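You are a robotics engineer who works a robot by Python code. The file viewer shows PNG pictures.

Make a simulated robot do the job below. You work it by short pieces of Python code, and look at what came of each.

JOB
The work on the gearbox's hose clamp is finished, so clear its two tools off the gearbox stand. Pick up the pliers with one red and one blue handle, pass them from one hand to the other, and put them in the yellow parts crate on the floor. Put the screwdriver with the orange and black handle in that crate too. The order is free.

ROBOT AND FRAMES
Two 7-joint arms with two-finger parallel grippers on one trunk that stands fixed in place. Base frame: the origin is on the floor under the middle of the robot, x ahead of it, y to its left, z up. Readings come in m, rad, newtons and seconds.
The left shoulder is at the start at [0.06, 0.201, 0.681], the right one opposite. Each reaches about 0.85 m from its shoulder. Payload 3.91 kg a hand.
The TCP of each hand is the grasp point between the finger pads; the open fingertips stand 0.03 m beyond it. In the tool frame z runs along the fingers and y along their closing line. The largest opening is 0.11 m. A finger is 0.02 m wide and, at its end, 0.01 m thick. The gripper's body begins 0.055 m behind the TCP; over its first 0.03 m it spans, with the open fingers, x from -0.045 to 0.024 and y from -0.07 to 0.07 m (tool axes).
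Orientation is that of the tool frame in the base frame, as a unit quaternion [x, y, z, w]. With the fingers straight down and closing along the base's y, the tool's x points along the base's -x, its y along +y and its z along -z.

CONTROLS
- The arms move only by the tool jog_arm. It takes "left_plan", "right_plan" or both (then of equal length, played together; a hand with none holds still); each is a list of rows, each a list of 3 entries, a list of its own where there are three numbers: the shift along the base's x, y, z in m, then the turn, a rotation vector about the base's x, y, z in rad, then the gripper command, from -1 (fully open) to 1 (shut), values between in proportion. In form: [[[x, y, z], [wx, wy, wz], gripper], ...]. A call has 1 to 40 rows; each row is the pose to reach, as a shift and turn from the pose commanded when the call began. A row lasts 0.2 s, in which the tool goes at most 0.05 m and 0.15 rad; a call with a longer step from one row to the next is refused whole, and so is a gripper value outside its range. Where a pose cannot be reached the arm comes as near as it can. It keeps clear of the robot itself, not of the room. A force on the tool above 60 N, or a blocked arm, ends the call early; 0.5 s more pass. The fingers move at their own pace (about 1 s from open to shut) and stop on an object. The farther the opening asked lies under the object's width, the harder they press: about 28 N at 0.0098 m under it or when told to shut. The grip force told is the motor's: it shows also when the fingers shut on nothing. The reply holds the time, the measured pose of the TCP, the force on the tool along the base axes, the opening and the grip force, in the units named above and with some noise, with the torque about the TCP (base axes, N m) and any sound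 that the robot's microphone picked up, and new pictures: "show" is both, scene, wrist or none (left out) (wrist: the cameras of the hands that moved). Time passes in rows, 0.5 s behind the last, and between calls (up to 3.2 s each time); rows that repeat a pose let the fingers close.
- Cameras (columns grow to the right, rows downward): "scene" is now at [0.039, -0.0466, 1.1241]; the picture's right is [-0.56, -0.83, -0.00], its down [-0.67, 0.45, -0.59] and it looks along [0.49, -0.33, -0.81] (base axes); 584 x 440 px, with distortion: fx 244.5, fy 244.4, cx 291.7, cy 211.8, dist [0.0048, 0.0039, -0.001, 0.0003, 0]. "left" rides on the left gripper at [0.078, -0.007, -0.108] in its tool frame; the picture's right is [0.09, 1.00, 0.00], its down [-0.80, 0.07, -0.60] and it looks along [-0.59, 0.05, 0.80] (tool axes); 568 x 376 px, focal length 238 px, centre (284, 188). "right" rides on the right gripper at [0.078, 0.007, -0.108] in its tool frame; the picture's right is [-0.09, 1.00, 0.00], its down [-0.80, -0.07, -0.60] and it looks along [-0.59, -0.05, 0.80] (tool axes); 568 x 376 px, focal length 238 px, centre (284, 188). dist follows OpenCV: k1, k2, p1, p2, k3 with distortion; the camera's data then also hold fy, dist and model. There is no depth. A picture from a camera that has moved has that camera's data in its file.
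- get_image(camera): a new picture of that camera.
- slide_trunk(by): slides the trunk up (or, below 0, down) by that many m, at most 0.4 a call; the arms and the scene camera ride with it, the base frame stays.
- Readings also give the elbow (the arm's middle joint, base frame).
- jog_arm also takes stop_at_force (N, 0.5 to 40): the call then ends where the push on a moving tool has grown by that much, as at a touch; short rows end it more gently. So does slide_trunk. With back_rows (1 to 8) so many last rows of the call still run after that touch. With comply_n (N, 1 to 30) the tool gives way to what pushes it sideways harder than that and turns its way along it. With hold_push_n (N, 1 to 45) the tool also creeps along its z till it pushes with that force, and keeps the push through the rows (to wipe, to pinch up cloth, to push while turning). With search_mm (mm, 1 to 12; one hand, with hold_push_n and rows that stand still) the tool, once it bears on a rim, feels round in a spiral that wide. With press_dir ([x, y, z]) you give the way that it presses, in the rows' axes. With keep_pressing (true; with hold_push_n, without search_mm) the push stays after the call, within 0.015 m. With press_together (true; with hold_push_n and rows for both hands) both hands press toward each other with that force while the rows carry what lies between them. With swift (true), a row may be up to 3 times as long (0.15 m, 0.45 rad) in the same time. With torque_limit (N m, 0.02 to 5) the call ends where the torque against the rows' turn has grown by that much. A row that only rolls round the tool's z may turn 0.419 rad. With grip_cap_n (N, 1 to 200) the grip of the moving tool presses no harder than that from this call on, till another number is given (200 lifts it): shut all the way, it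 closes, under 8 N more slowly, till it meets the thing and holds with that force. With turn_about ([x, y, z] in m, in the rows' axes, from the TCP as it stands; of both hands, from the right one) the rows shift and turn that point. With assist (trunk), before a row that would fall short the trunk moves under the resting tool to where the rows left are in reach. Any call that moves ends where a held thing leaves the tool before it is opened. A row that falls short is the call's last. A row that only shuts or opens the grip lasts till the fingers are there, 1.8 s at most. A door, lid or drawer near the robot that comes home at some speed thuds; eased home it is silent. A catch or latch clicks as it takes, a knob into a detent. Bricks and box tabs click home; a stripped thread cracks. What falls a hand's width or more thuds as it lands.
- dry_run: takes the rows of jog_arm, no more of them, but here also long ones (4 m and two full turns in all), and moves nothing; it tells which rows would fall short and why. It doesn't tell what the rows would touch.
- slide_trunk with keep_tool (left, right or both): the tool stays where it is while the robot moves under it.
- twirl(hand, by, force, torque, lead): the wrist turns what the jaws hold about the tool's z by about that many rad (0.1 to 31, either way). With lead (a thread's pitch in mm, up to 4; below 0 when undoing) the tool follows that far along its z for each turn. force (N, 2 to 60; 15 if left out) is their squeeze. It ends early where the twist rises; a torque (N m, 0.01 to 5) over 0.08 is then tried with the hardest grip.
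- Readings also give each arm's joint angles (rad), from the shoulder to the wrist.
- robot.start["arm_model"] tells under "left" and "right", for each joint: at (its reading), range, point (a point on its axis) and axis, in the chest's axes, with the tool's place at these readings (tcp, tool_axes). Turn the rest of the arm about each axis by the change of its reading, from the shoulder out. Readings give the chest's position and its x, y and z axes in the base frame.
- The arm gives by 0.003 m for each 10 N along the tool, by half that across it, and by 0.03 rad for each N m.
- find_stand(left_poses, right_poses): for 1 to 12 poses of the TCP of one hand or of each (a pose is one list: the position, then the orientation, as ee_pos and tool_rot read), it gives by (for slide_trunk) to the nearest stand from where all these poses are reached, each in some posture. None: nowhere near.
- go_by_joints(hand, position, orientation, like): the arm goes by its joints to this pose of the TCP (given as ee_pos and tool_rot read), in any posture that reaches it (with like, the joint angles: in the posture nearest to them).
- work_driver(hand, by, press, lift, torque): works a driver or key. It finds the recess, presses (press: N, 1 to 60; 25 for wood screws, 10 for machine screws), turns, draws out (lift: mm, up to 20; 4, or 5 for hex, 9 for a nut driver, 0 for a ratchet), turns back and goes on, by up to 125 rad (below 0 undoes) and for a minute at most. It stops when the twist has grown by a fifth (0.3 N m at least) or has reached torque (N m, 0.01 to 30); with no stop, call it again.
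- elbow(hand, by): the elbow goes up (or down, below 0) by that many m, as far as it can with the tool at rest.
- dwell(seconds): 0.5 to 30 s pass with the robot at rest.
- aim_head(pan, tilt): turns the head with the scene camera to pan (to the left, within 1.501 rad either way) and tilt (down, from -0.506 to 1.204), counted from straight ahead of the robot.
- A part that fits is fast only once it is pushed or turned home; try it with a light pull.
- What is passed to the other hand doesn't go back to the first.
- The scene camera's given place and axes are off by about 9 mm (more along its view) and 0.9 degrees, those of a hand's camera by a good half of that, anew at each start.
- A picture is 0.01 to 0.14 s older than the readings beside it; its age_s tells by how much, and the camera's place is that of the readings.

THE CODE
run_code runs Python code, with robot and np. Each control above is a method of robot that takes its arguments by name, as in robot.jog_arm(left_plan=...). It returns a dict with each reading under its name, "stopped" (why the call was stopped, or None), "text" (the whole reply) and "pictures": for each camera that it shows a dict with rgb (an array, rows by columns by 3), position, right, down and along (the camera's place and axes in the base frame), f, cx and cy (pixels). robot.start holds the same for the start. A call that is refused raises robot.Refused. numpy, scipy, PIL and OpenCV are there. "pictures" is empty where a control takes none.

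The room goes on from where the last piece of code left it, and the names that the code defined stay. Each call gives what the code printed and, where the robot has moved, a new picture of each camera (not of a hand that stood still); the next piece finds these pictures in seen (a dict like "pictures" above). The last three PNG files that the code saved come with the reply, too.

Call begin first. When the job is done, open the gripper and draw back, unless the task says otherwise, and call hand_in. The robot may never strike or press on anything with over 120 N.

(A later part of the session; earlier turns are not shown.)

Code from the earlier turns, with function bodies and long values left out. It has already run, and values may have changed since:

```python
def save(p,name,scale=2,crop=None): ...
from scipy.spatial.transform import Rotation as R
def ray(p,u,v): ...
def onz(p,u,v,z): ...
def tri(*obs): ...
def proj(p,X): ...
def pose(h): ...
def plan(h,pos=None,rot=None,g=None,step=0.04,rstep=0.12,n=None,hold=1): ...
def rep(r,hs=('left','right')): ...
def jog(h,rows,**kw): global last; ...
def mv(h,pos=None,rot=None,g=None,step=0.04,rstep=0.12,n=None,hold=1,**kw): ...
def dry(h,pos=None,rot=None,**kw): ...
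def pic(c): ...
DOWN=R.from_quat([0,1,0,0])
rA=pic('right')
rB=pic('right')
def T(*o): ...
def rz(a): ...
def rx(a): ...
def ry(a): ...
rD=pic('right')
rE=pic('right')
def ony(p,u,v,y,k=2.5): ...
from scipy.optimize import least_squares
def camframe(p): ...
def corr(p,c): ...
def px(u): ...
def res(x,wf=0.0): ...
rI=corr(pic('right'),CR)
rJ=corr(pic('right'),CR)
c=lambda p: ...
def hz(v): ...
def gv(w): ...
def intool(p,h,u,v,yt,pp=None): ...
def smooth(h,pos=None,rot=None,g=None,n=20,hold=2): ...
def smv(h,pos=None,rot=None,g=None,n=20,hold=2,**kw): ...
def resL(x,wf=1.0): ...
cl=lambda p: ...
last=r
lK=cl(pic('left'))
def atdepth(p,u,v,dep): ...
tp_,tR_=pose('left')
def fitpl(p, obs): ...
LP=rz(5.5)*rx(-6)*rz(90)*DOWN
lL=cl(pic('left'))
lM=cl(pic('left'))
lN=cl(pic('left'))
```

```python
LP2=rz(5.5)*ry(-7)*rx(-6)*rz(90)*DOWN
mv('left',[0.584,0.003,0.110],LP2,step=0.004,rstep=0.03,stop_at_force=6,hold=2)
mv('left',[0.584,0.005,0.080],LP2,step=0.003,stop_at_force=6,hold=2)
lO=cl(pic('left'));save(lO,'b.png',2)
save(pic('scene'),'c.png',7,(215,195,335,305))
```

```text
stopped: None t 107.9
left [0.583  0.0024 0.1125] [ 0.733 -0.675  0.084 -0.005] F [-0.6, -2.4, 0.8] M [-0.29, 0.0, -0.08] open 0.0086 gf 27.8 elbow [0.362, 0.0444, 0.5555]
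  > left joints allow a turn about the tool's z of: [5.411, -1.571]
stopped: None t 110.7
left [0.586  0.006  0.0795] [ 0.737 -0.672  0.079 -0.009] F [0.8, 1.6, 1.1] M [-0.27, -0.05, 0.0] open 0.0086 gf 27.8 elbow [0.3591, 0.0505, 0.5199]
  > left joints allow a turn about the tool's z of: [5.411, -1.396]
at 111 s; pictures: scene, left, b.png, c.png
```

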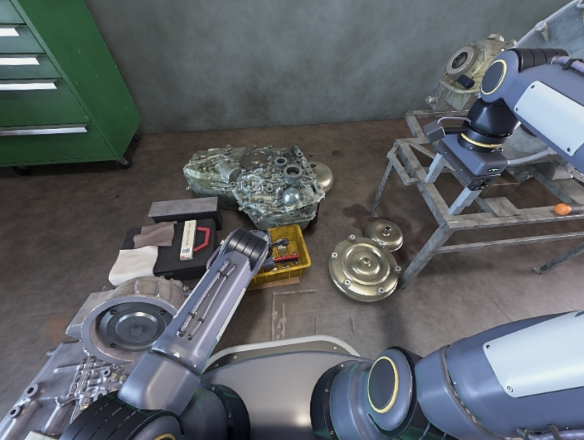

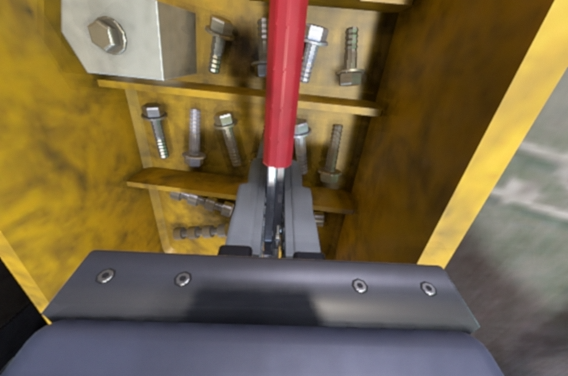

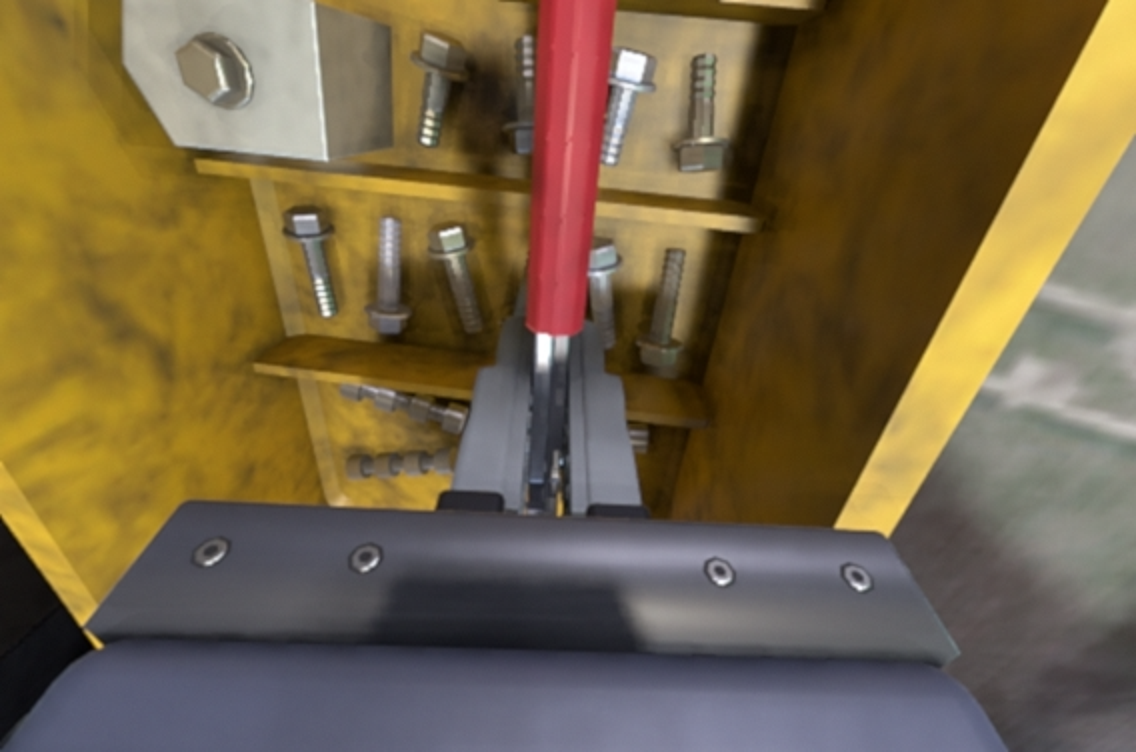

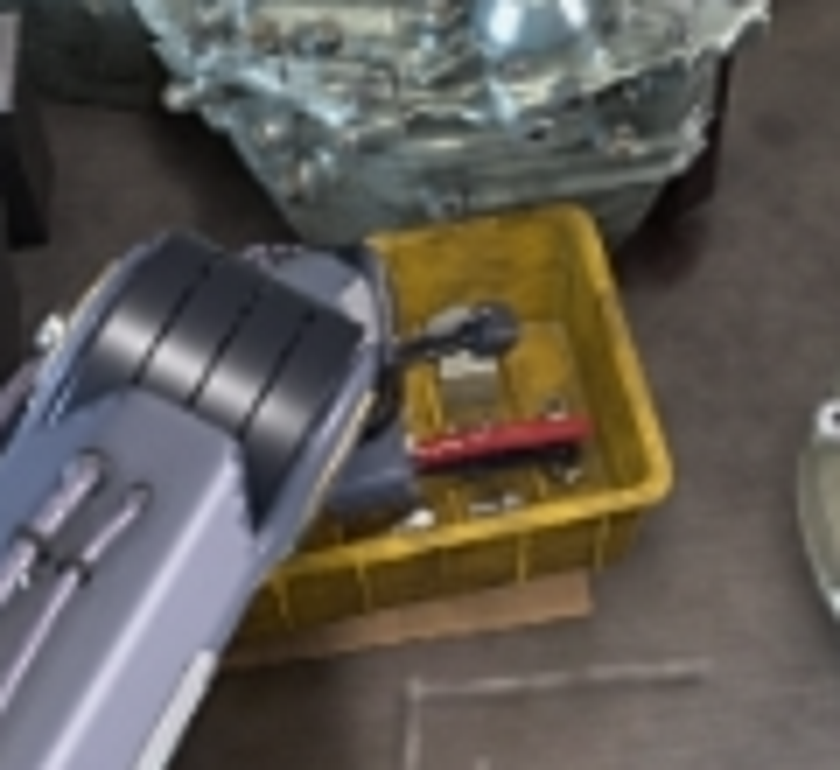

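```python
jog('left',[[[0,0,0],[0,0,0],gv(w)] for w in (0.004,0.009,0.013,0.017,0.021,0.026,0.032,0.038,0.045,0.05,0.05,0.05)])
lP=cl(pic('left'));save(lP,'a.png',2)
mv('left',[0.584,0.008,0.125],step=0.005,stop_at_force=6,hold=2)
lQ=cl(pic('left'));save(lQ,'b.png',2)
```

```text
stopped: None t 114.1
left [0.5852 0.0066 0.0791] [ 0.736 -0.673  0.075 -0.013] F [0.0, 0.3, -0.7] M [-0.01, 0.0, -0.02] open 0.0506 gf 0.1 elbow [0.3601, 0.0484, 0.5166]
  > left joints allow a turn about the tool's z of: [5.411, -1.396]
stopped: None t 116.7
left [0.5844 0.0062 0.1238] [ 0.735 -0.673  0.074 -0.013] F [0.0, 0.7, 0.3] M [0.0, 0.01, 0.0] open 0.0506 gf 0.1 elbow [0.3595, 0.0418, 0.5684]
  > left joints allow a turn about the tool's z of: [5.585, -1.571]
at 117 s; pictures: scene, left, a.png, b.png
```

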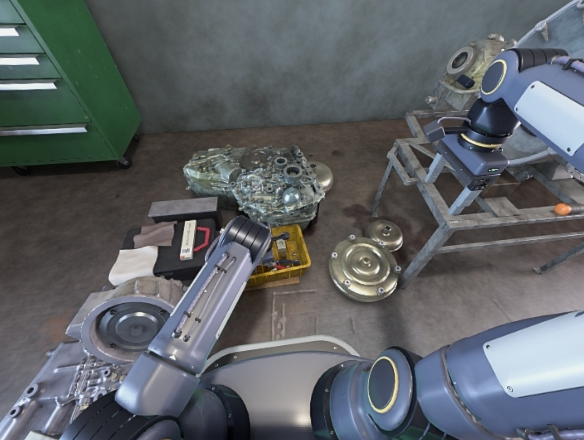

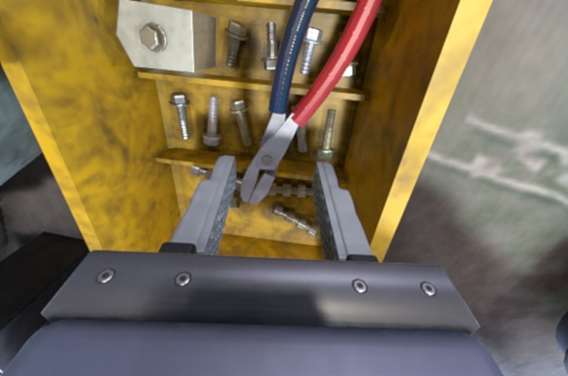

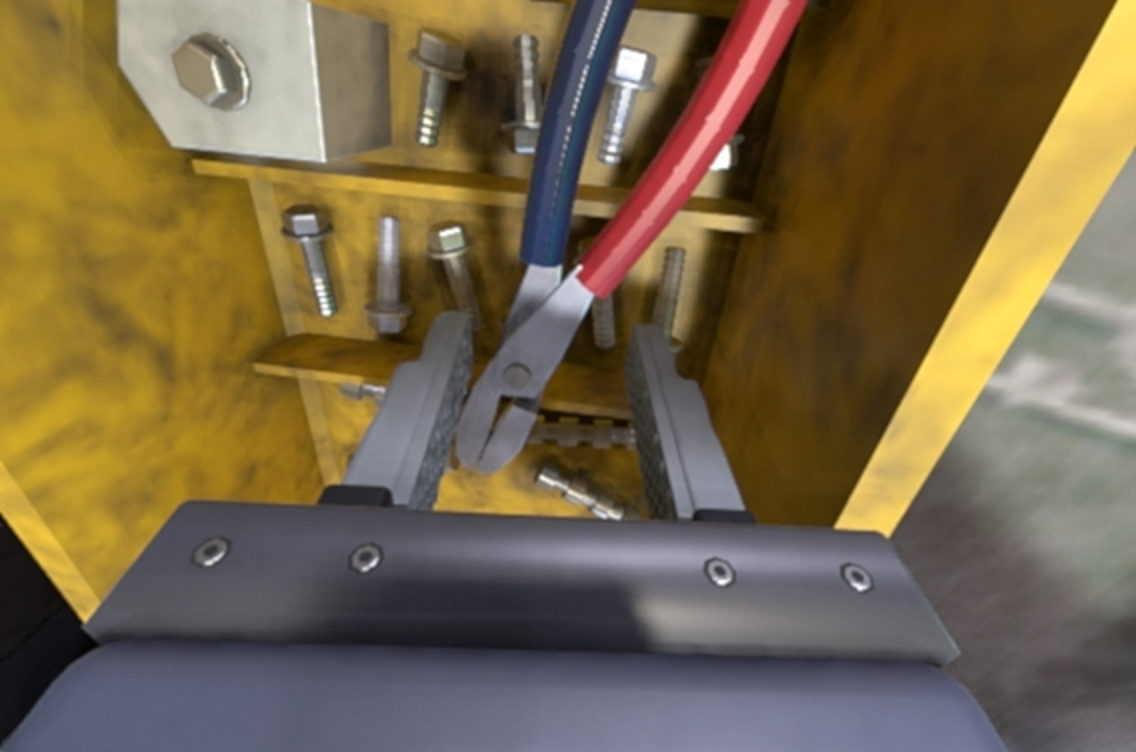

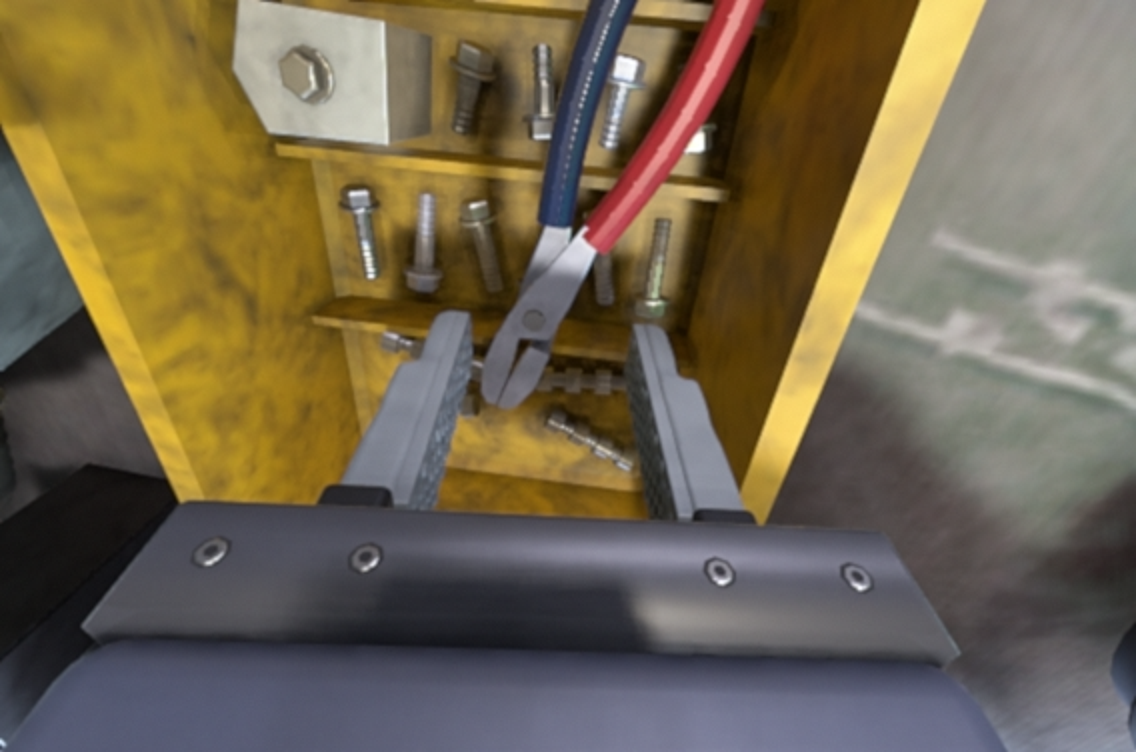

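```python
mv('left',[0.60,0.0,0.28],rz(5.5)*rx(-25)*rz(90)*DOWN)
lR=cl(pic('left'));save(lR,'a.png',2)
mv('left',[0.42,0.25,0.55],rz(30)*DOWN)
mv('right',[0.33,-0.45,0.66],DOWN)
mv('right',[0.30,-0.55,0.64],rz(90)*DOWN)
print(last['right_joint angles'])
def SG(th,ph,yaw=-2.4): return rz(yaw)*ry(-ph)*rx(-th)*rz(90)*DOWN
def wrist(p,rot): return np.array(p)-0.205*rot.apply([0,0,1])
sh=np.array([0.06,-0.2018,0.561])
for y in (-0.885,-0.90,-0.915):
  for th,ph in [(35,20),(40,20),(45,20),(50,20),(35,30),(40,30),(45,30),(45,10),(55,10)]:
    rot=SG(th,ph);p=np.array([0.430,y,0.463])-0.018*rot.apply([0,0,1]);w=wrist(p,rot)
    print(y,th,ph,w,round(np.linalg.norm(w-sh),3))
```

```text
stopped: None t 118.0
left [ 0.5999 -0.0001  0.2816] [ 0.724 -0.654  0.161  0.147] F [-0.2, -0.8, 0.0] M [0.03, 0.0, 0.01] open 0.0506 gf 0.1 elbow [0.3696, 0.1279, 0.6832]
  > left joints allow a turn about the tool's z of: [5.236, -1.745]
stopped: None t 120.8
left [0.4194 0.2509 0.5485] [-0.26   0.966  0.001  0.002] F [-0.9, -1.2, -0.6] M [0.0, 0.04, -0.02] open 0.0506 gf 0.1 elbow [0.1387, 0.2628, 0.8852]
  > left joints allow a turn about the tool's z of: [3.665, -3.665]
stopped: None t 124.0
right [ 0.3315 -0.4507  0.6584] [-0.002  1.     0.003 -0.001] F [-0.2, 0.8, -0.6] M [-0.01, -0.02, -0.02] open 0.0847 gf 0.1 elbow [0.0495, -0.3129, 0.8805]
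  > right joints allow a turn about the tool's z of: [3.491, -2.443]
stopped: None t 127.2
right [ 0.2975 -0.5493  0.6397] [ 0.707 -0.707  0.001 -0.003] F [-0.1, 0.5, -0.3] M [-0.01, 0.02, 0.03] open 0.0847 gf 0.0 elbow [0.0773, -0.3297, 0.8742]
  > right joints allow a turn about the tool's z of: [5.236, -0.524]
[0.693, 0.065, -0.089, 1.346, -0.232, 1.48, -2.361]
-0.885 35 20 [ 0.3729 -0.7546  0.6347] 0.639
-0.885 40 20 [ 0.3776 -0.7393  0.6235] 0.627
-0.885 45 20 [ 0.3827 -0.7252  0.6112] 0.617
-0.885 50 20 [ 0.3882 -0.7123  0.5977] 0.608
-0.885 35 30 [ 0.3441 -0.7534  0.6212] 0.623
-0.885 40 30 [ 0.3507 -0.7382  0.6109] 0.612
-0.885 45 30 [ 0.3578 -0.7242  0.5996] 0.603
-0.885 45 10 [ 0.4092 -0.7263  0.6183] 0.633
-0.885 55 10 [ 0.4155 -0.7016  0.589 ] 0.614
-0.9 35 20 [ 0.3729 -0.7696  0.6347] 0.652
-0.9 40 20 [ 0.3776 -0.7543  0.6235] 0.64
-0.9 45 20 [ 0.3827 -0.7402  0.6112] 0.63
-0.9 50 20 [ 0.3882 -0.7273  0.5977] 0.621
-0.9 35 30 [ 0.3441 -0.7684  0.6212] 0.637
-0.9 40 30 [ 0.3507 -0.7532  0.6109] 0.625
-0.9 45 30 [ 0.3578 -0.7392  0.5996] 0.616
-0.9 45 10 [ 0.4092 -0.7413  0.6183] 0.645
-0.9 55 10 [ 0.4155 -0.7166  0.589 ] 0.626
-0.915 35 20 [ 0.3729 -0.7846  0.6347] 0.666
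-0.915 40 20 [ 0.3776 -0.7693  0.6235] 0.653
-0.915 45 20 [ 0.3827 -0.7552  0.6112] 0.643
-0.915 50 20 [ 0.3882 -0.7423  0.5977] 0.633
-0.915 35 30 [ 0.3441 -0.7834  0.6212] 0.65
-0.915 40 30 [ 0.3507 -0.7682  0.6109] 0.639
-0.915 45 30 [ 0.3578 -0.7542  0.5996] 0.629
-0.915 45 10 [ 0.4092 -0.7563  0.6183] 0.658
-0.915 55 10 [ 0.4155 -0.7316  0.589 ] 0.639
at 127 s; pictures: scene, right, left, a.png
```

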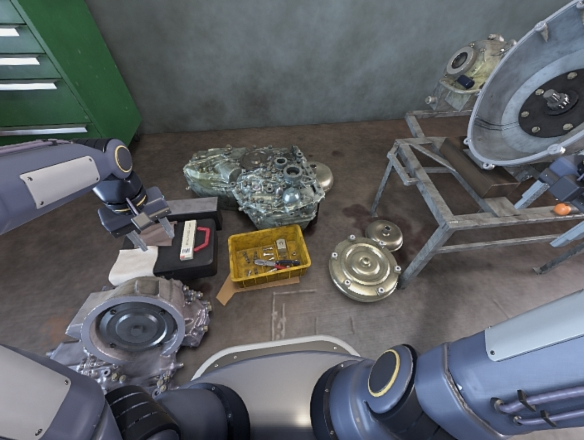

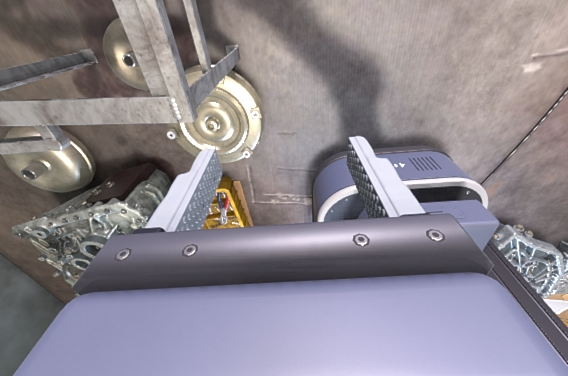

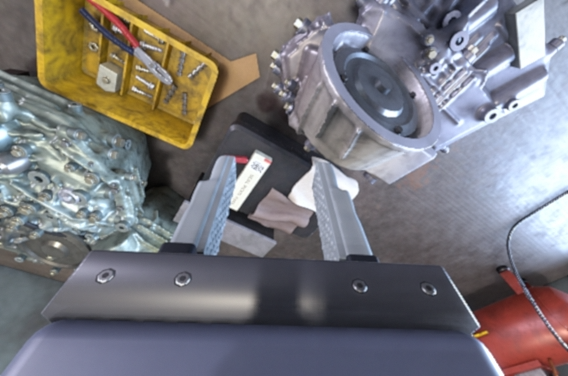

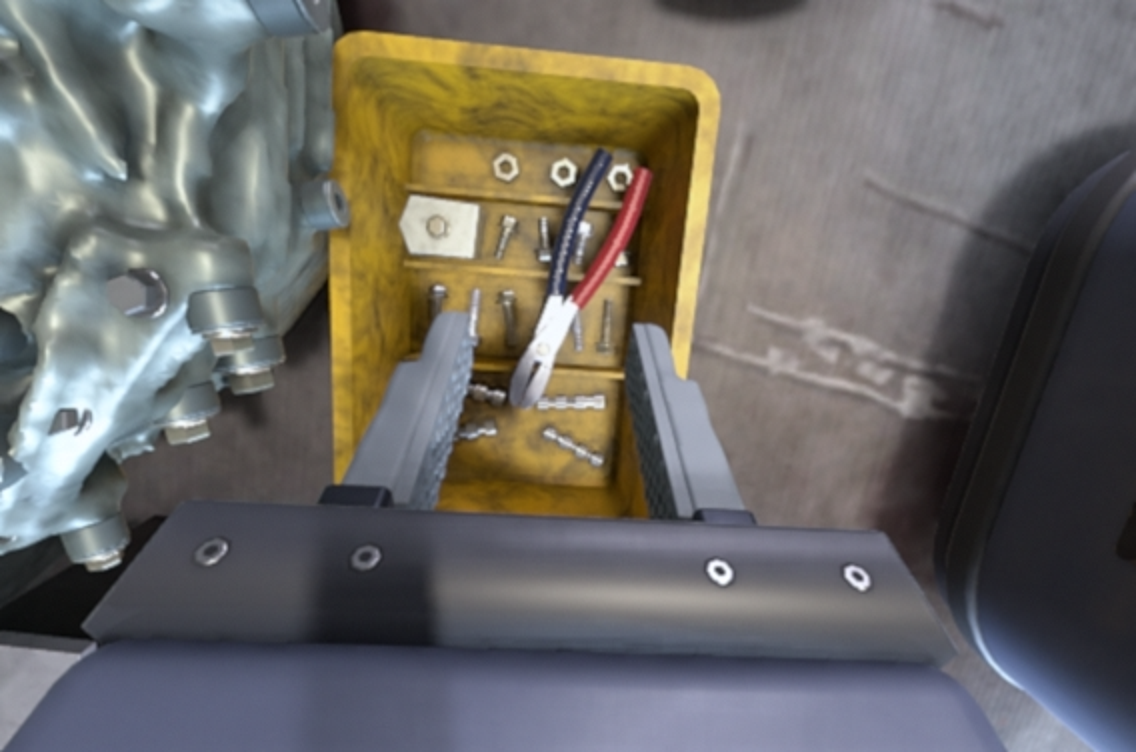

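```python
r=robot.slide_trunk(by=0.04);last=r
RS=SG(45,20)
mv('right',[0.35,-0.74,0.60],RS,g=gv(0.06))
rU=c(pic('right'))
mv('right',[0.39,-0.87,0.55],RS,step=0.02,stop_at_force=6)
rV=c(pic('right'))
mv('right',[0.42,-0.87,0.52],RS,step=0.01,stop_at_force=5)
rW=c(pic('right'))
print(last['right_joint angles'])
save(rU,'a.png',2.5);save(rV,'b.png',2.5);save(rW,'c.png',2.5)
```

```text
stopped: None t 130.5
right [ 0.3488 -0.7383  0.5995] [-0.583  0.702 -0.376 -0.161] F [-0.2, 0.5, -0.6] M [0.03, -0.03, 0.01] open 0.0596 gf 0.0 elbow [0.1395, -0.372, 0.8808]
  > right joints allow a turn about the tool's z of: [6.283, -1.396]
stopped: None t 137.5
right [ 0.392 -0.873  0.551] [-0.583  0.702 -0.376 -0.162] F [-0.2, 0.1, -1.2] M [-0.02, -0.03, 0.01] open 0.0596 gf 0.0 elbow [0.1858, -0.4692, 0.7639]
  > right joints allow a turn about the tool's z of: [5.76, -1.047]
stopped: None t 139.6
right [ 0.4185 -0.8683  0.5211] [-0.583  0.702 -0.376 -0.162] F [0.6, 0.5, -0.1] M [0.0, 0.0, 0.02] open 0.0596 gf 0.1 elbow [0.2075, -0.4701, 0.7426]
  > right joints allow a turn about the tool's z of: [5.76, -1.047]
[0.955, 0.845, -0.065, 0.702, -0.614, 0.532, -2.047]
at 140 s; pictures: scene, right, left, a.png, b.png, c.png
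```

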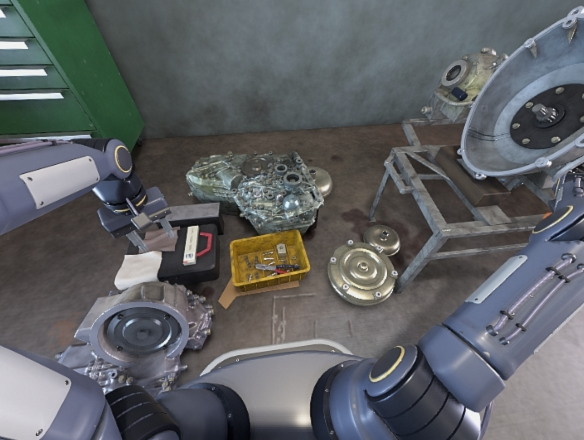

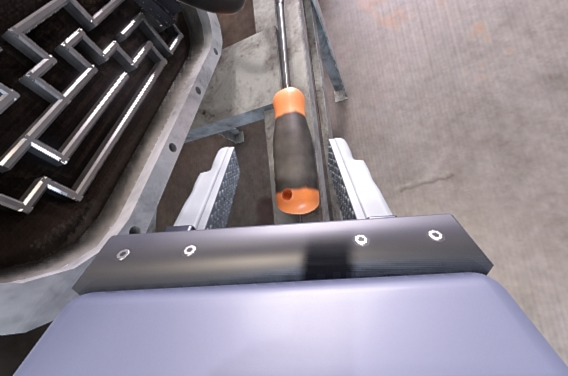

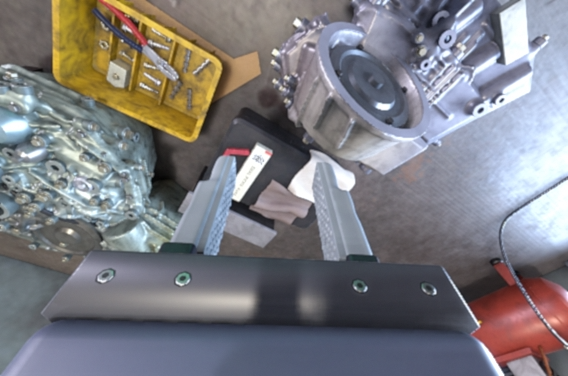

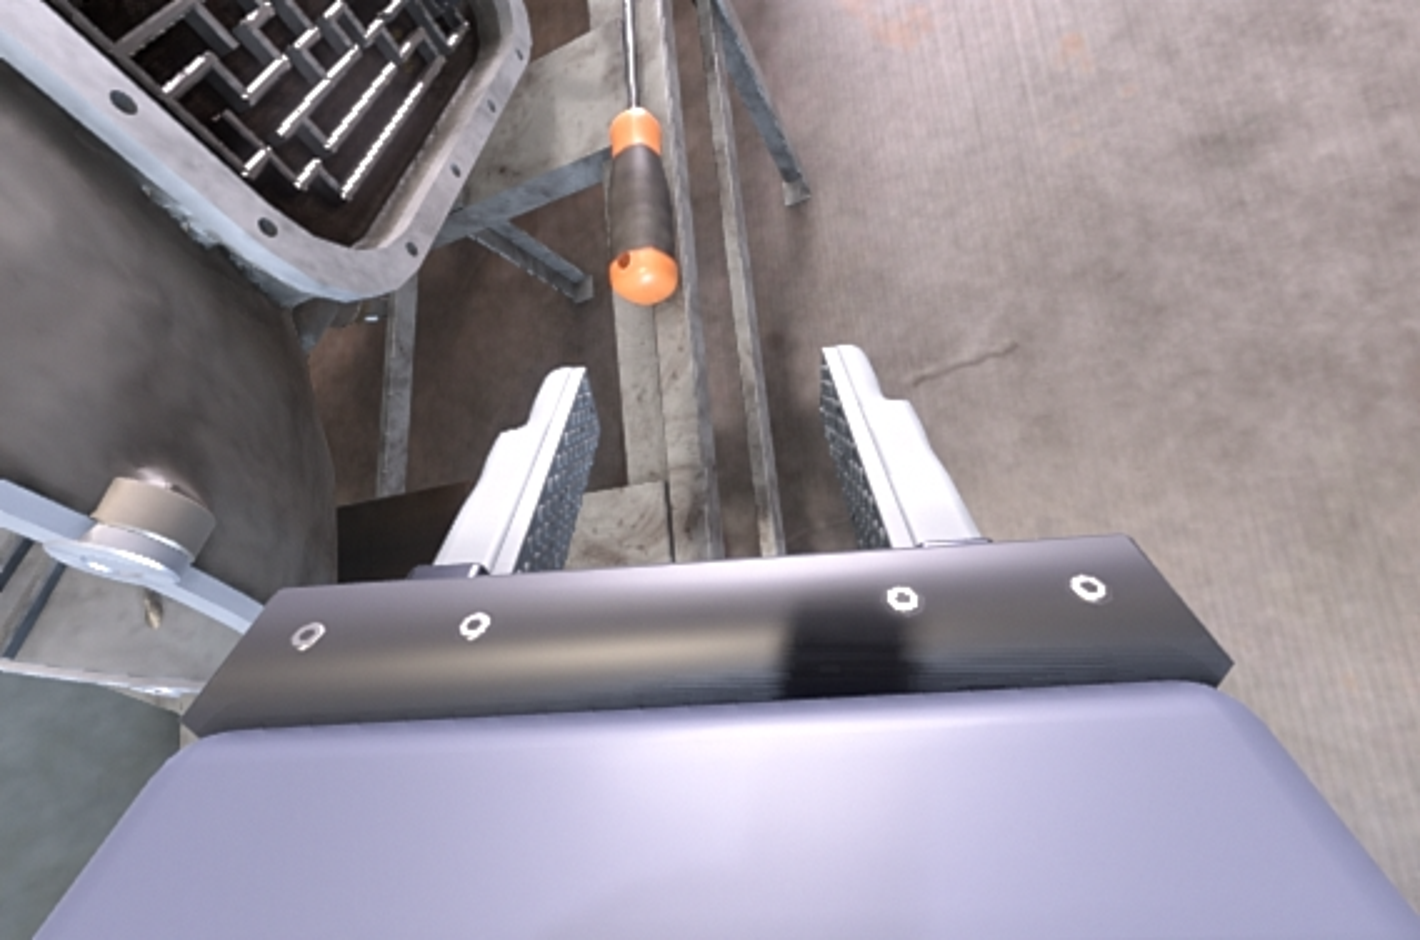

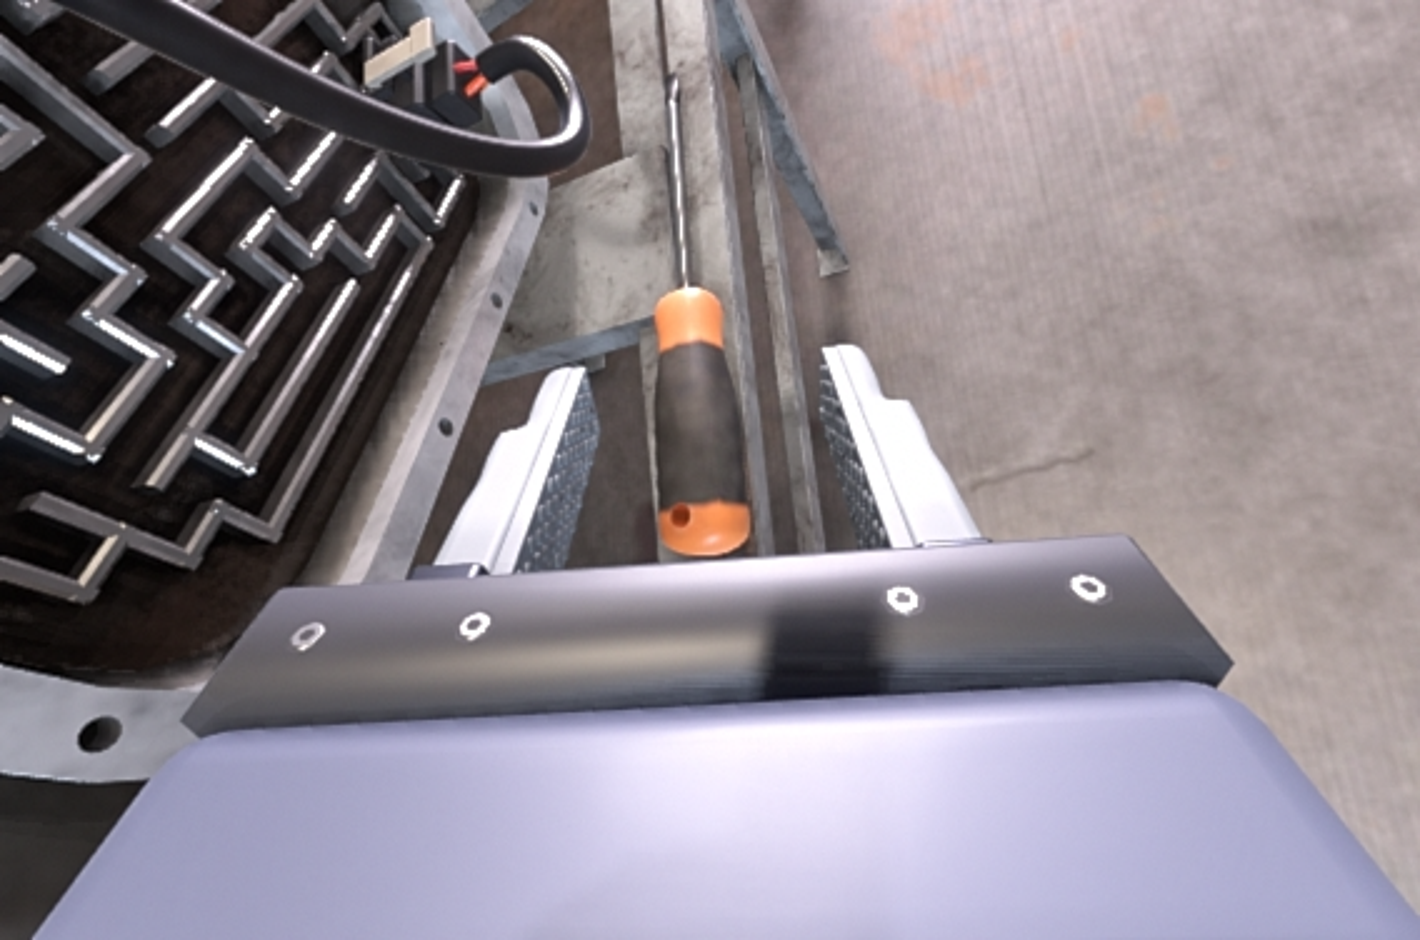

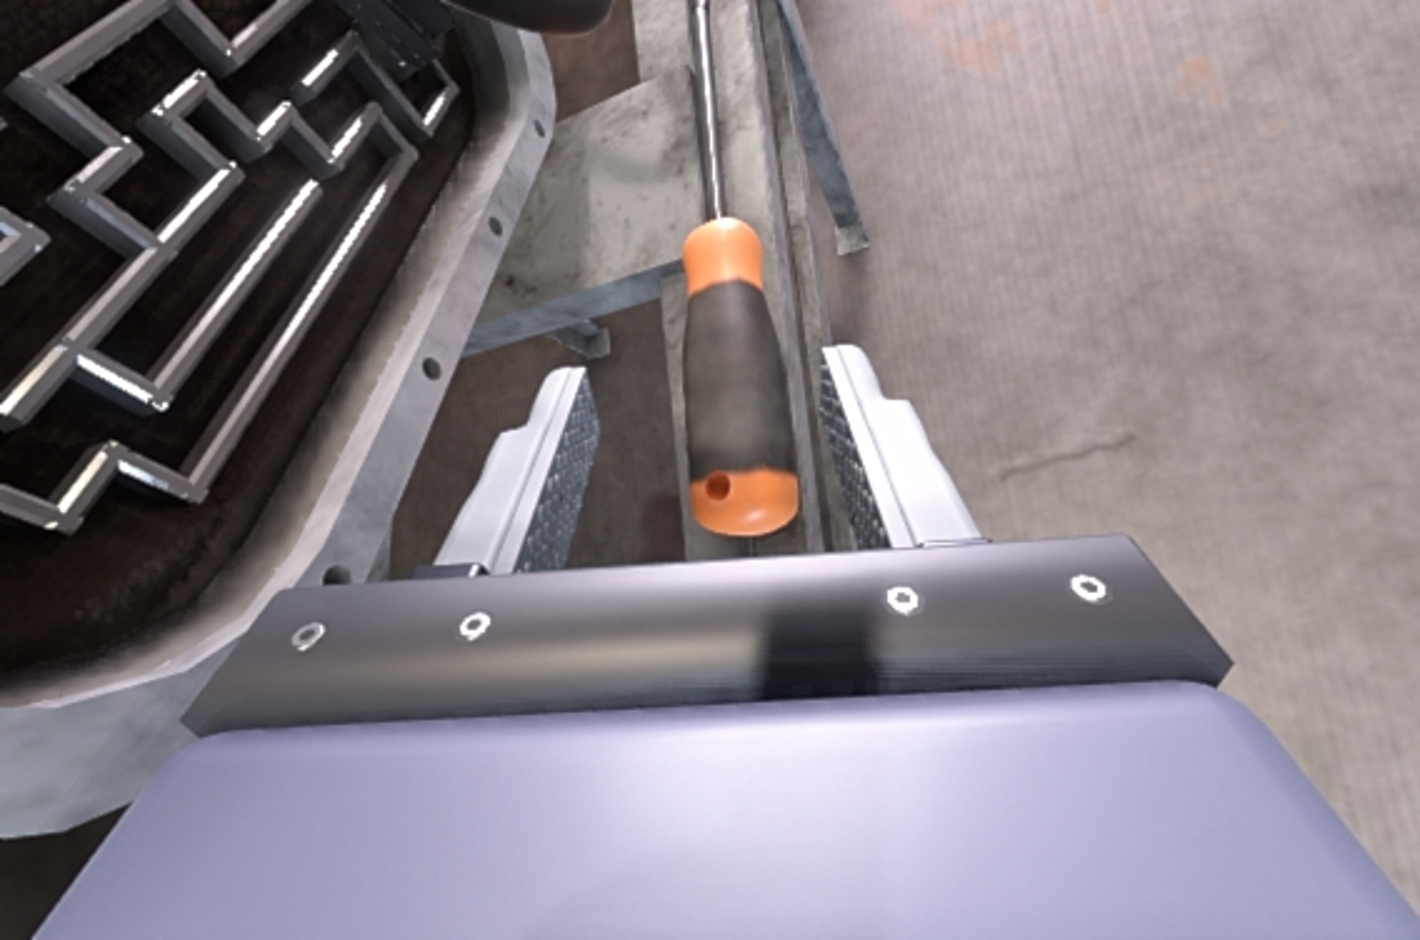

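```python
print('hole',T((rU,624,261),(rV,681,516),(rW,718,486),(c(rB),330,460)))
print('shaft root',T((rU,635,108),(rV,687,288),(rW,719,218),(c(rB),208,449)))
print('tip',T((rV,673,75),(c(rB),83,455)))
print('butt centre',T((rU,643,274),(c(rB),343,445),(c(rD),861,357),(c(rE),763,433),(c(rA),100,421)))
print('pan holes',T((rU,412,248),(rV,446,427),(rW,432,368)),T((rU,456,172),(rV,497,300),(rW,496,227)),T((rU,267,227),(rV,99,733)))
print('cable',T((rV,586,115),(c(rB),60,530)),T((rV,570,168),(rW,595,25)))
print('cross',T((rV,635,157),(rW,641,83),(rU,592,31)), T((rU,628,485),(rI,800,456),(rJ,815,441)))
for v,uL,uR in [(250,684,762),(290,688,764),(360,683,780),(420,685,790),(480,690,797)]:
    a=onz(rW,uL/2.5,v/2.5,0.469);b=onz(rW,uR/2.5,(v-6)/2.5,0.457);print(a,b,np.linalg.norm(a-b),(a+b)/2)
for z in (0.45,): print('rail outer top edge',onz(rU,668/2.5,100/2.5,z),onz(rU,708/2.5,540/2.5,z),'inner',onz(rU,653/2.5,310/2.5,z),onz(rU,672/2.5,550/2.5,z))
```

```text
hole (array([ 0.435 , -0.8694,  0.4792]), [0.0014, 0.0009, 0.0007, 0.0027])
shaft root (array([ 0.4295, -0.9646,  0.4619]), [0.002, 0.002, 0.0013, 0.0037])
tip (array([ 0.4375, -1.0893,  0.4346]), [0.0004, 0.0004])
butt centre (array([ 0.4308, -0.8672,  0.4637]), [0.0036, 0.0007, 0.0032, 0.0015, 0.0002])
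pan holes (array([ 0.5818, -0.9382,  0.4588]), [0.016, 0.0091, 0.0106]) (array([ 0.5593, -1.0037,  0.4411]), [0.0202, 0.0077, 0.0144]) (array([ 0.4837, -0.8332,  0.6169]), [0.0001, 0.0001])
cable (array([ 0.4002, -0.9469,  0.5765]), [0.0012, 0.0012]) (array([ 0.425 , -0.9616,  0.5476]), [0.0008, 0.0008])
cross (array([ 0.4599, -1.0435,  0.4482]), [0.0034, 0.002, 0.0015]) (array([ 0.4634, -0.7634,  0.4468]), [0.0008, 0.0001, 0.0008])
[ 0.4424 -0.9527  0.469 ] [ 0.4182 -0.9528  0.457 ] 0.027024380656835708 [ 0.4303 -0.9527  0.463 ]
[ 0.4425 -0.9381  0.469 ] [ 0.4193 -0.9383  0.457 ] 0.02612707344963079 [ 0.4309 -0.9382  0.463 ]
[ 0.4471 -0.9143  0.469 ] [ 0.417  -0.9125  0.457 ] 0.03243249495481931 [ 0.4321 -0.9134  0.463 ]
[ 0.4487 -0.8939  0.469 ] [ 0.4164 -0.8917  0.457 ] 0.03452764252276538 [ 0.4325 -0.8928  0.463 ]
[ 0.4492 -0.8738  0.469 ] [ 0.4167 -0.8717  0.457 ] 0.03462665121999878 [ 0.4329 -0.8728  0.463 ]
rail outer top edge [ 0.4157 -0.9746  0.45  ] [ 0.4196 -0.7289  0.45  ] inner [ 0.4376 -0.8555  0.45  ] [ 0.44   -0.7262  0.45  ]
at 140 s; pictures: none, as the robot has not moved
```

```python
H=[T((rU,412,248),(rW,336,577)),T((rU,456,172),(rV,446,427),(rW,432,368)),T((rU,492,106),(rV,497,300),(rW,496,227)),T((rU,519,54),(rV,534,208),(rW,540,128)),T((rU,267,227),(rV,99,733))]
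for h in H: print(h)
Pp=np.array([h[0] for h in H]);cen=Pp.mean(0);n=np.linalg.svd(Pp-cen)[2][2];print('normal',n)
def onpl(p,u,v):
    o,d=ray(p,u/2.5,v/2.5);return o+d*((cen-o)@n)/(d@n)
edge=np.array([onpl(rU,*uv) for uv in [(200,228),(250,268),(290,292),(330,300),(370,300),(400,285),(420,263),(470,165)]]);print(edge)
for th,ph,y in [(45,20,-0.90),(45,20,-0.91),(42,20,-0.90),(45,25,-0.905)]:
    rot=SG(th,ph,-1.5);p=np.array([0.432,y,0.463])-0.016*rot.apply([0,0,1])
    print(th,ph,y,p,np.linalg.norm(wrist(p,rot)-[0.06,-0.2018,0.60]))
    print(rot.inv().apply(edge-p))
    print('tips',[p+rot.apply([sx*0.01,sy*0.017,0.03]) for sy in (-1,1) for sx in (-1,1)])
```

```text
(array([ 0.483 , -0.8514,  0.5644]), [0.0001, 0.0001])
(array([ 0.4848, -0.9016,  0.5383]), [0.0001, 0.0002, 0.0003])
(array([ 0.4838, -0.9529,  0.5139]), [0.0002, 0.0004, 0.0006])
(array([ 0.4828, -1.002 ,  0.4909]), [0.0006, 0.0002, 0.0007])
(array([ 0.4837, -0.8332,  0.6169]), [0.0001, 0.0001])
normal [ 1.     -0.0061  0.0057]
[[ 0.4836 -0.8238  0.6342]
 [ 0.4837 -0.8176  0.6213]
 [ 0.4838 -0.8146  0.6098]
 [ 0.4839 -0.817   0.5969]
 [ 0.4839 -0.8228  0.5822]
 [ 0.4839 -0.8339  0.5696]
 [ 0.4839 -0.8473  0.5601]
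 [ 0.4837 -0.9095  0.5308]]
45 20 -0.9 [ 0.4284 -0.8886  0.4736] 0.6296333649615133
[[ 0.047  -0.1052 -0.1406]
 [ 0.034  -0.1007 -0.1365]
 [ 0.0242 -0.0968 -0.1309]
 [ 0.0173 -0.0925 -0.1206]
 [ 0.0116 -0.0876 -0.1067]
 [ 0.011  -0.0836 -0.0904]
 [ 0.0141 -0.0807 -0.0745]
 [ 0.0383 -0.072  -0.0108]]
tips [array([ 0.4537, -0.9034,  0.4529]), array([ 0.4485, -0.9174,  0.4662]), array([ 0.4218, -0.9026,  0.4412]), array([ 0.4166, -0.9166,  0.4545])]
45 20 -0.91 [ 0.4284 -0.8986  0.4736] 0.6382396504063652
[[ 0.04   -0.1049 -0.1477]
 [ 0.027  -0.1005 -0.1436]
 [ 0.0172 -0.0965 -0.138 ]
 [ 0.0103 -0.0922 -0.1277]
 [ 0.0046 -0.0874 -0.1138]
 [ 0.004  -0.0834 -0.0975]
 [ 0.0071 -0.0804 -0.0817]
 [ 0.0313 -0.0717 -0.0179]]
tips [array([ 0.4537, -0.9134,  0.4529]), array([ 0.4485, -0.9274,  0.4662]), array([ 0.4218, -0.9126,  0.4412]), array([ 0.4166, -0.9266,  0.4545])]
42 20 -0.9 [ 0.4282 -0.8892  0.4742] 0.6354637307293896
[[ 0.0387 -0.1052 -0.1428]
 [ 0.026  -0.1007 -0.138 ]
 [ 0.0165 -0.0968 -0.132 ]
 [ 0.0102 -0.0925 -0.1213]
 [ 0.0052 -0.0876 -0.1071]
 [ 0.0054 -0.0836 -0.0908]
 [ 0.0093 -0.0807 -0.0751]
 [ 0.0368 -0.072  -0.0127]]
tips [array([ 0.4538, -0.9025,  0.4527]), array([ 0.4488, -0.9172,  0.4653]), array([ 0.4218, -0.9017,  0.4411]), array([ 0.4169, -0.9164,  0.4537])]
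45 25 -0.905 [ 0.4275 -0.8936  0.4733] 0.6272696721638186
[[ 0.0366 -0.1172 -0.1373]
 [ 0.0239 -0.1117 -0.1335]
 [ 0.0145 -0.1069 -0.1282]
 [ 0.0078 -0.1015 -0.1182]
 [ 0.0024 -0.0955 -0.1046]
 [ 0.0021 -0.0904 -0.0886]
 [ 0.0054 -0.0867 -0.0729]
 [ 0.0302 -0.0756 -0.0098]]
tips [array([ 0.4545, -0.9084,  0.4548]), array([ 0.4482, -0.9224,  0.4676]), array([ 0.4237, -0.9076,  0.4404]), array([ 0.4173, -0.9216,  0.4533])]
at 140 s; pictures: none, as the robot has not moved
```

```python
RS=SG(41,20,-1.8)
a=np.array([np.sin(np.radians(20)),0,-np.cos(np.radians(20))])
GP=np.array([0.4322,-0.881,0.464])-0.0192*a
mv('right',GP-0.028*a,RS,g=gv(0.056),step=0.005,rstep=0.03,stop_at_force=4,hold=3)
mv('right',GP,RS,step=0.003,stop_at_force=3,hold=2)
rX=c(pic('right'));save(rX,'a.png',2.5)
print(GP)
tp_,tR_=pose('right')
print('hole',T((rU,624,261),(rV,681,516),(rW,718,486)))
print([proj(rX,X)*2.5 for X in [(0.4322,-0.893,0.464),(0.435,-0.8694,0.4792),(0.4295,-0.9646,0.4619),tp_+tR_.apply([0,0,0.02])]])
```

```text
stopped: None t 141.2
right [ 0.4179 -0.8802  0.5085] [-0.595  0.707 -0.359 -0.136] F [0.5, -0.6, -0.2] M [0.0, 0.02, -0.04] open 0.056 gf 0.1 elbow [0.2011, -0.4881, 0.7134]
  > right joints allow a turn about the tool's z of: [5.585, -0.873]
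stopped: None t 144.0
right [ 0.4245 -0.8828  0.4815] [-0.598  0.705 -0.357 -0.134] F [-0.8, -1.4, -0.3] M [0.02, -0.03, 0.01] open 0.056 gf 0.1 elbow [0.209, -0.4925, 0.6958]
  > right joints allow a turn about the tool's z of: [5.585, -0.873]
[ 0.4256 -0.881   0.482 ]
hole (array([ 0.4348, -0.8688,  0.4816]), [0.0003, 0.0002, 0.0003])
[array([709.3645, 429.6589]), array([682.5862, 524.4372]), array([694.9894, 168.1156]), array([713.5408, 414.4557])]
at 144 s; pictures: scene, right, a.png
```

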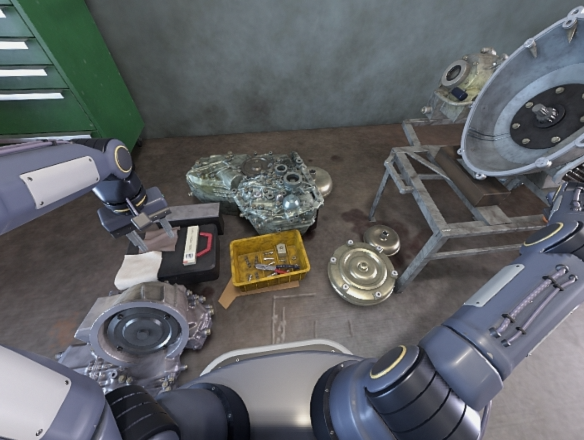

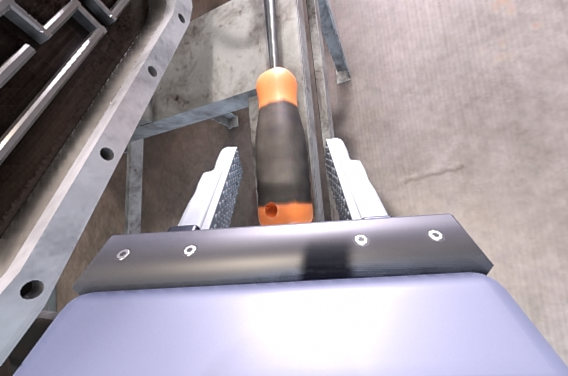

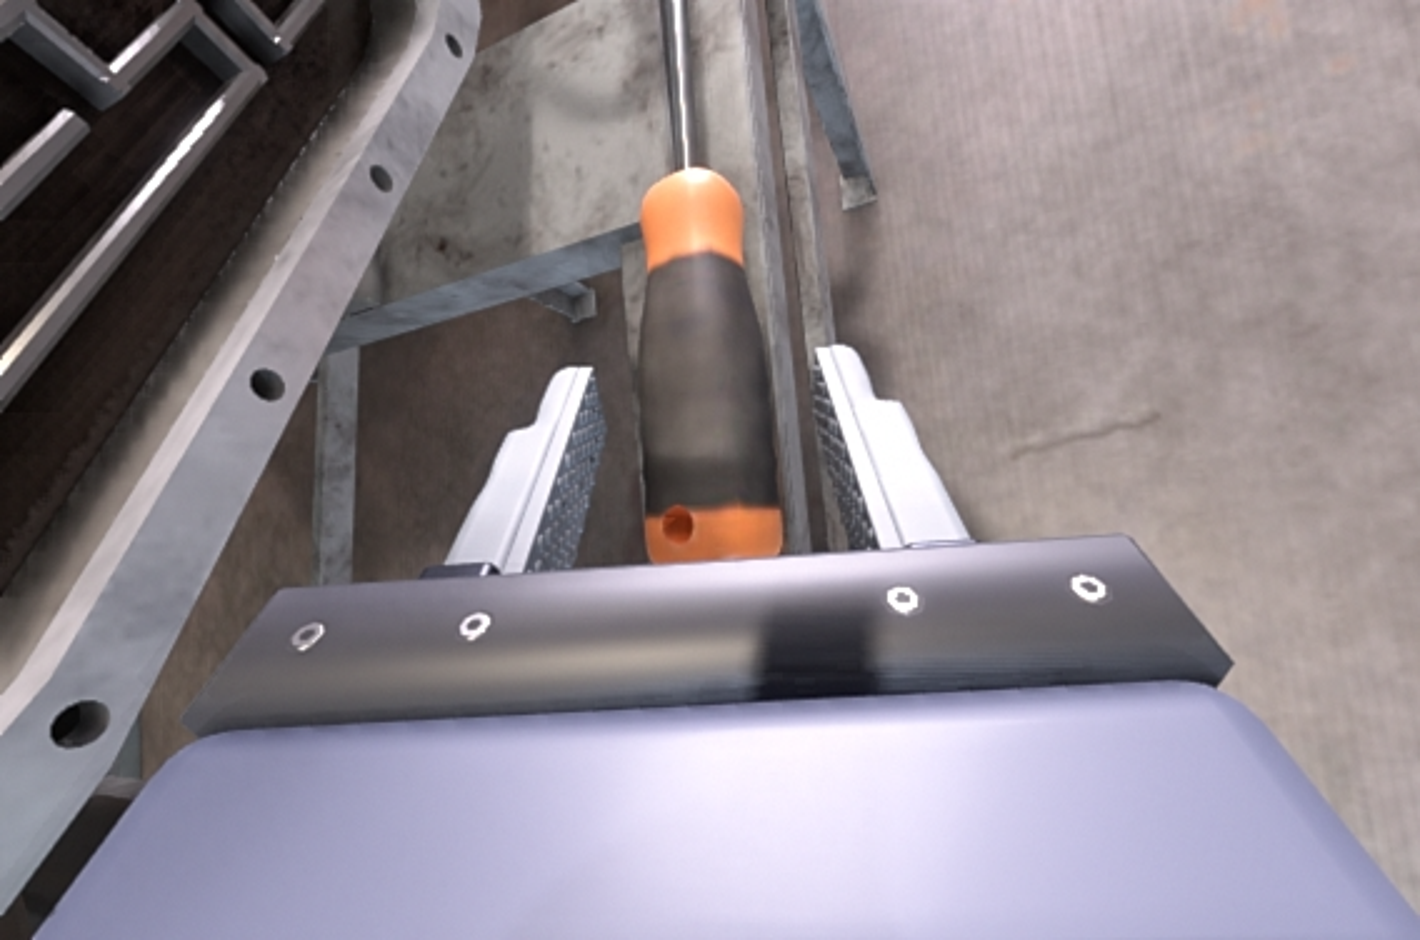

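```python
jog('right',[[[0,0,0],[0,0,0],gv(w)] for w in (0.05,0.045,0.041,0.038,0.035,0.032,0.029,0.025,0.02)]+[[[0,0,0],[0,0,0],1.0]]*3)
rY=c(pic('right'));save(rY,'a.png',2)
if 0.028<last['right_opening']<0.04:
    jog('right',[[[-0.0005*i,0.001*i,0.003*i],[0,0,0],1.0] for i in range(1,6)]+[[[-0.0025,0.005,0.015],[0,0,0],1.0]]*4)
    rZ=c(pic('right'));save(rZ,'b.png',2)
```

```text
stopped: None t 147.8
right [ 0.4218 -0.8813  0.4806] [-0.599  0.707 -0.352 -0.137] F [-6.0, 1.6, 0.8] M [0.0, 0.13, -0.04] open 0.034 gf 26.6 elbow [0.209, -0.4925, 0.6958]
  > right joints allow a turn about the tool's z of: [5.585, -0.873]
stopped: None t 150.6
right [ 0.4222 -0.8766  0.4964] [-0.599  0.706 -0.354 -0.134] F [0.1, 0.0, -0.8] M [0.07, -0.01, -0.02] open 0.0323 gf 28.0 elbow [0.2043, -0.487, 0.7128]
  > right joints allow a turn about the tool's z of: [5.585, -0.873]
at 151 s; pictures: scene, right, a.png, b.png
```

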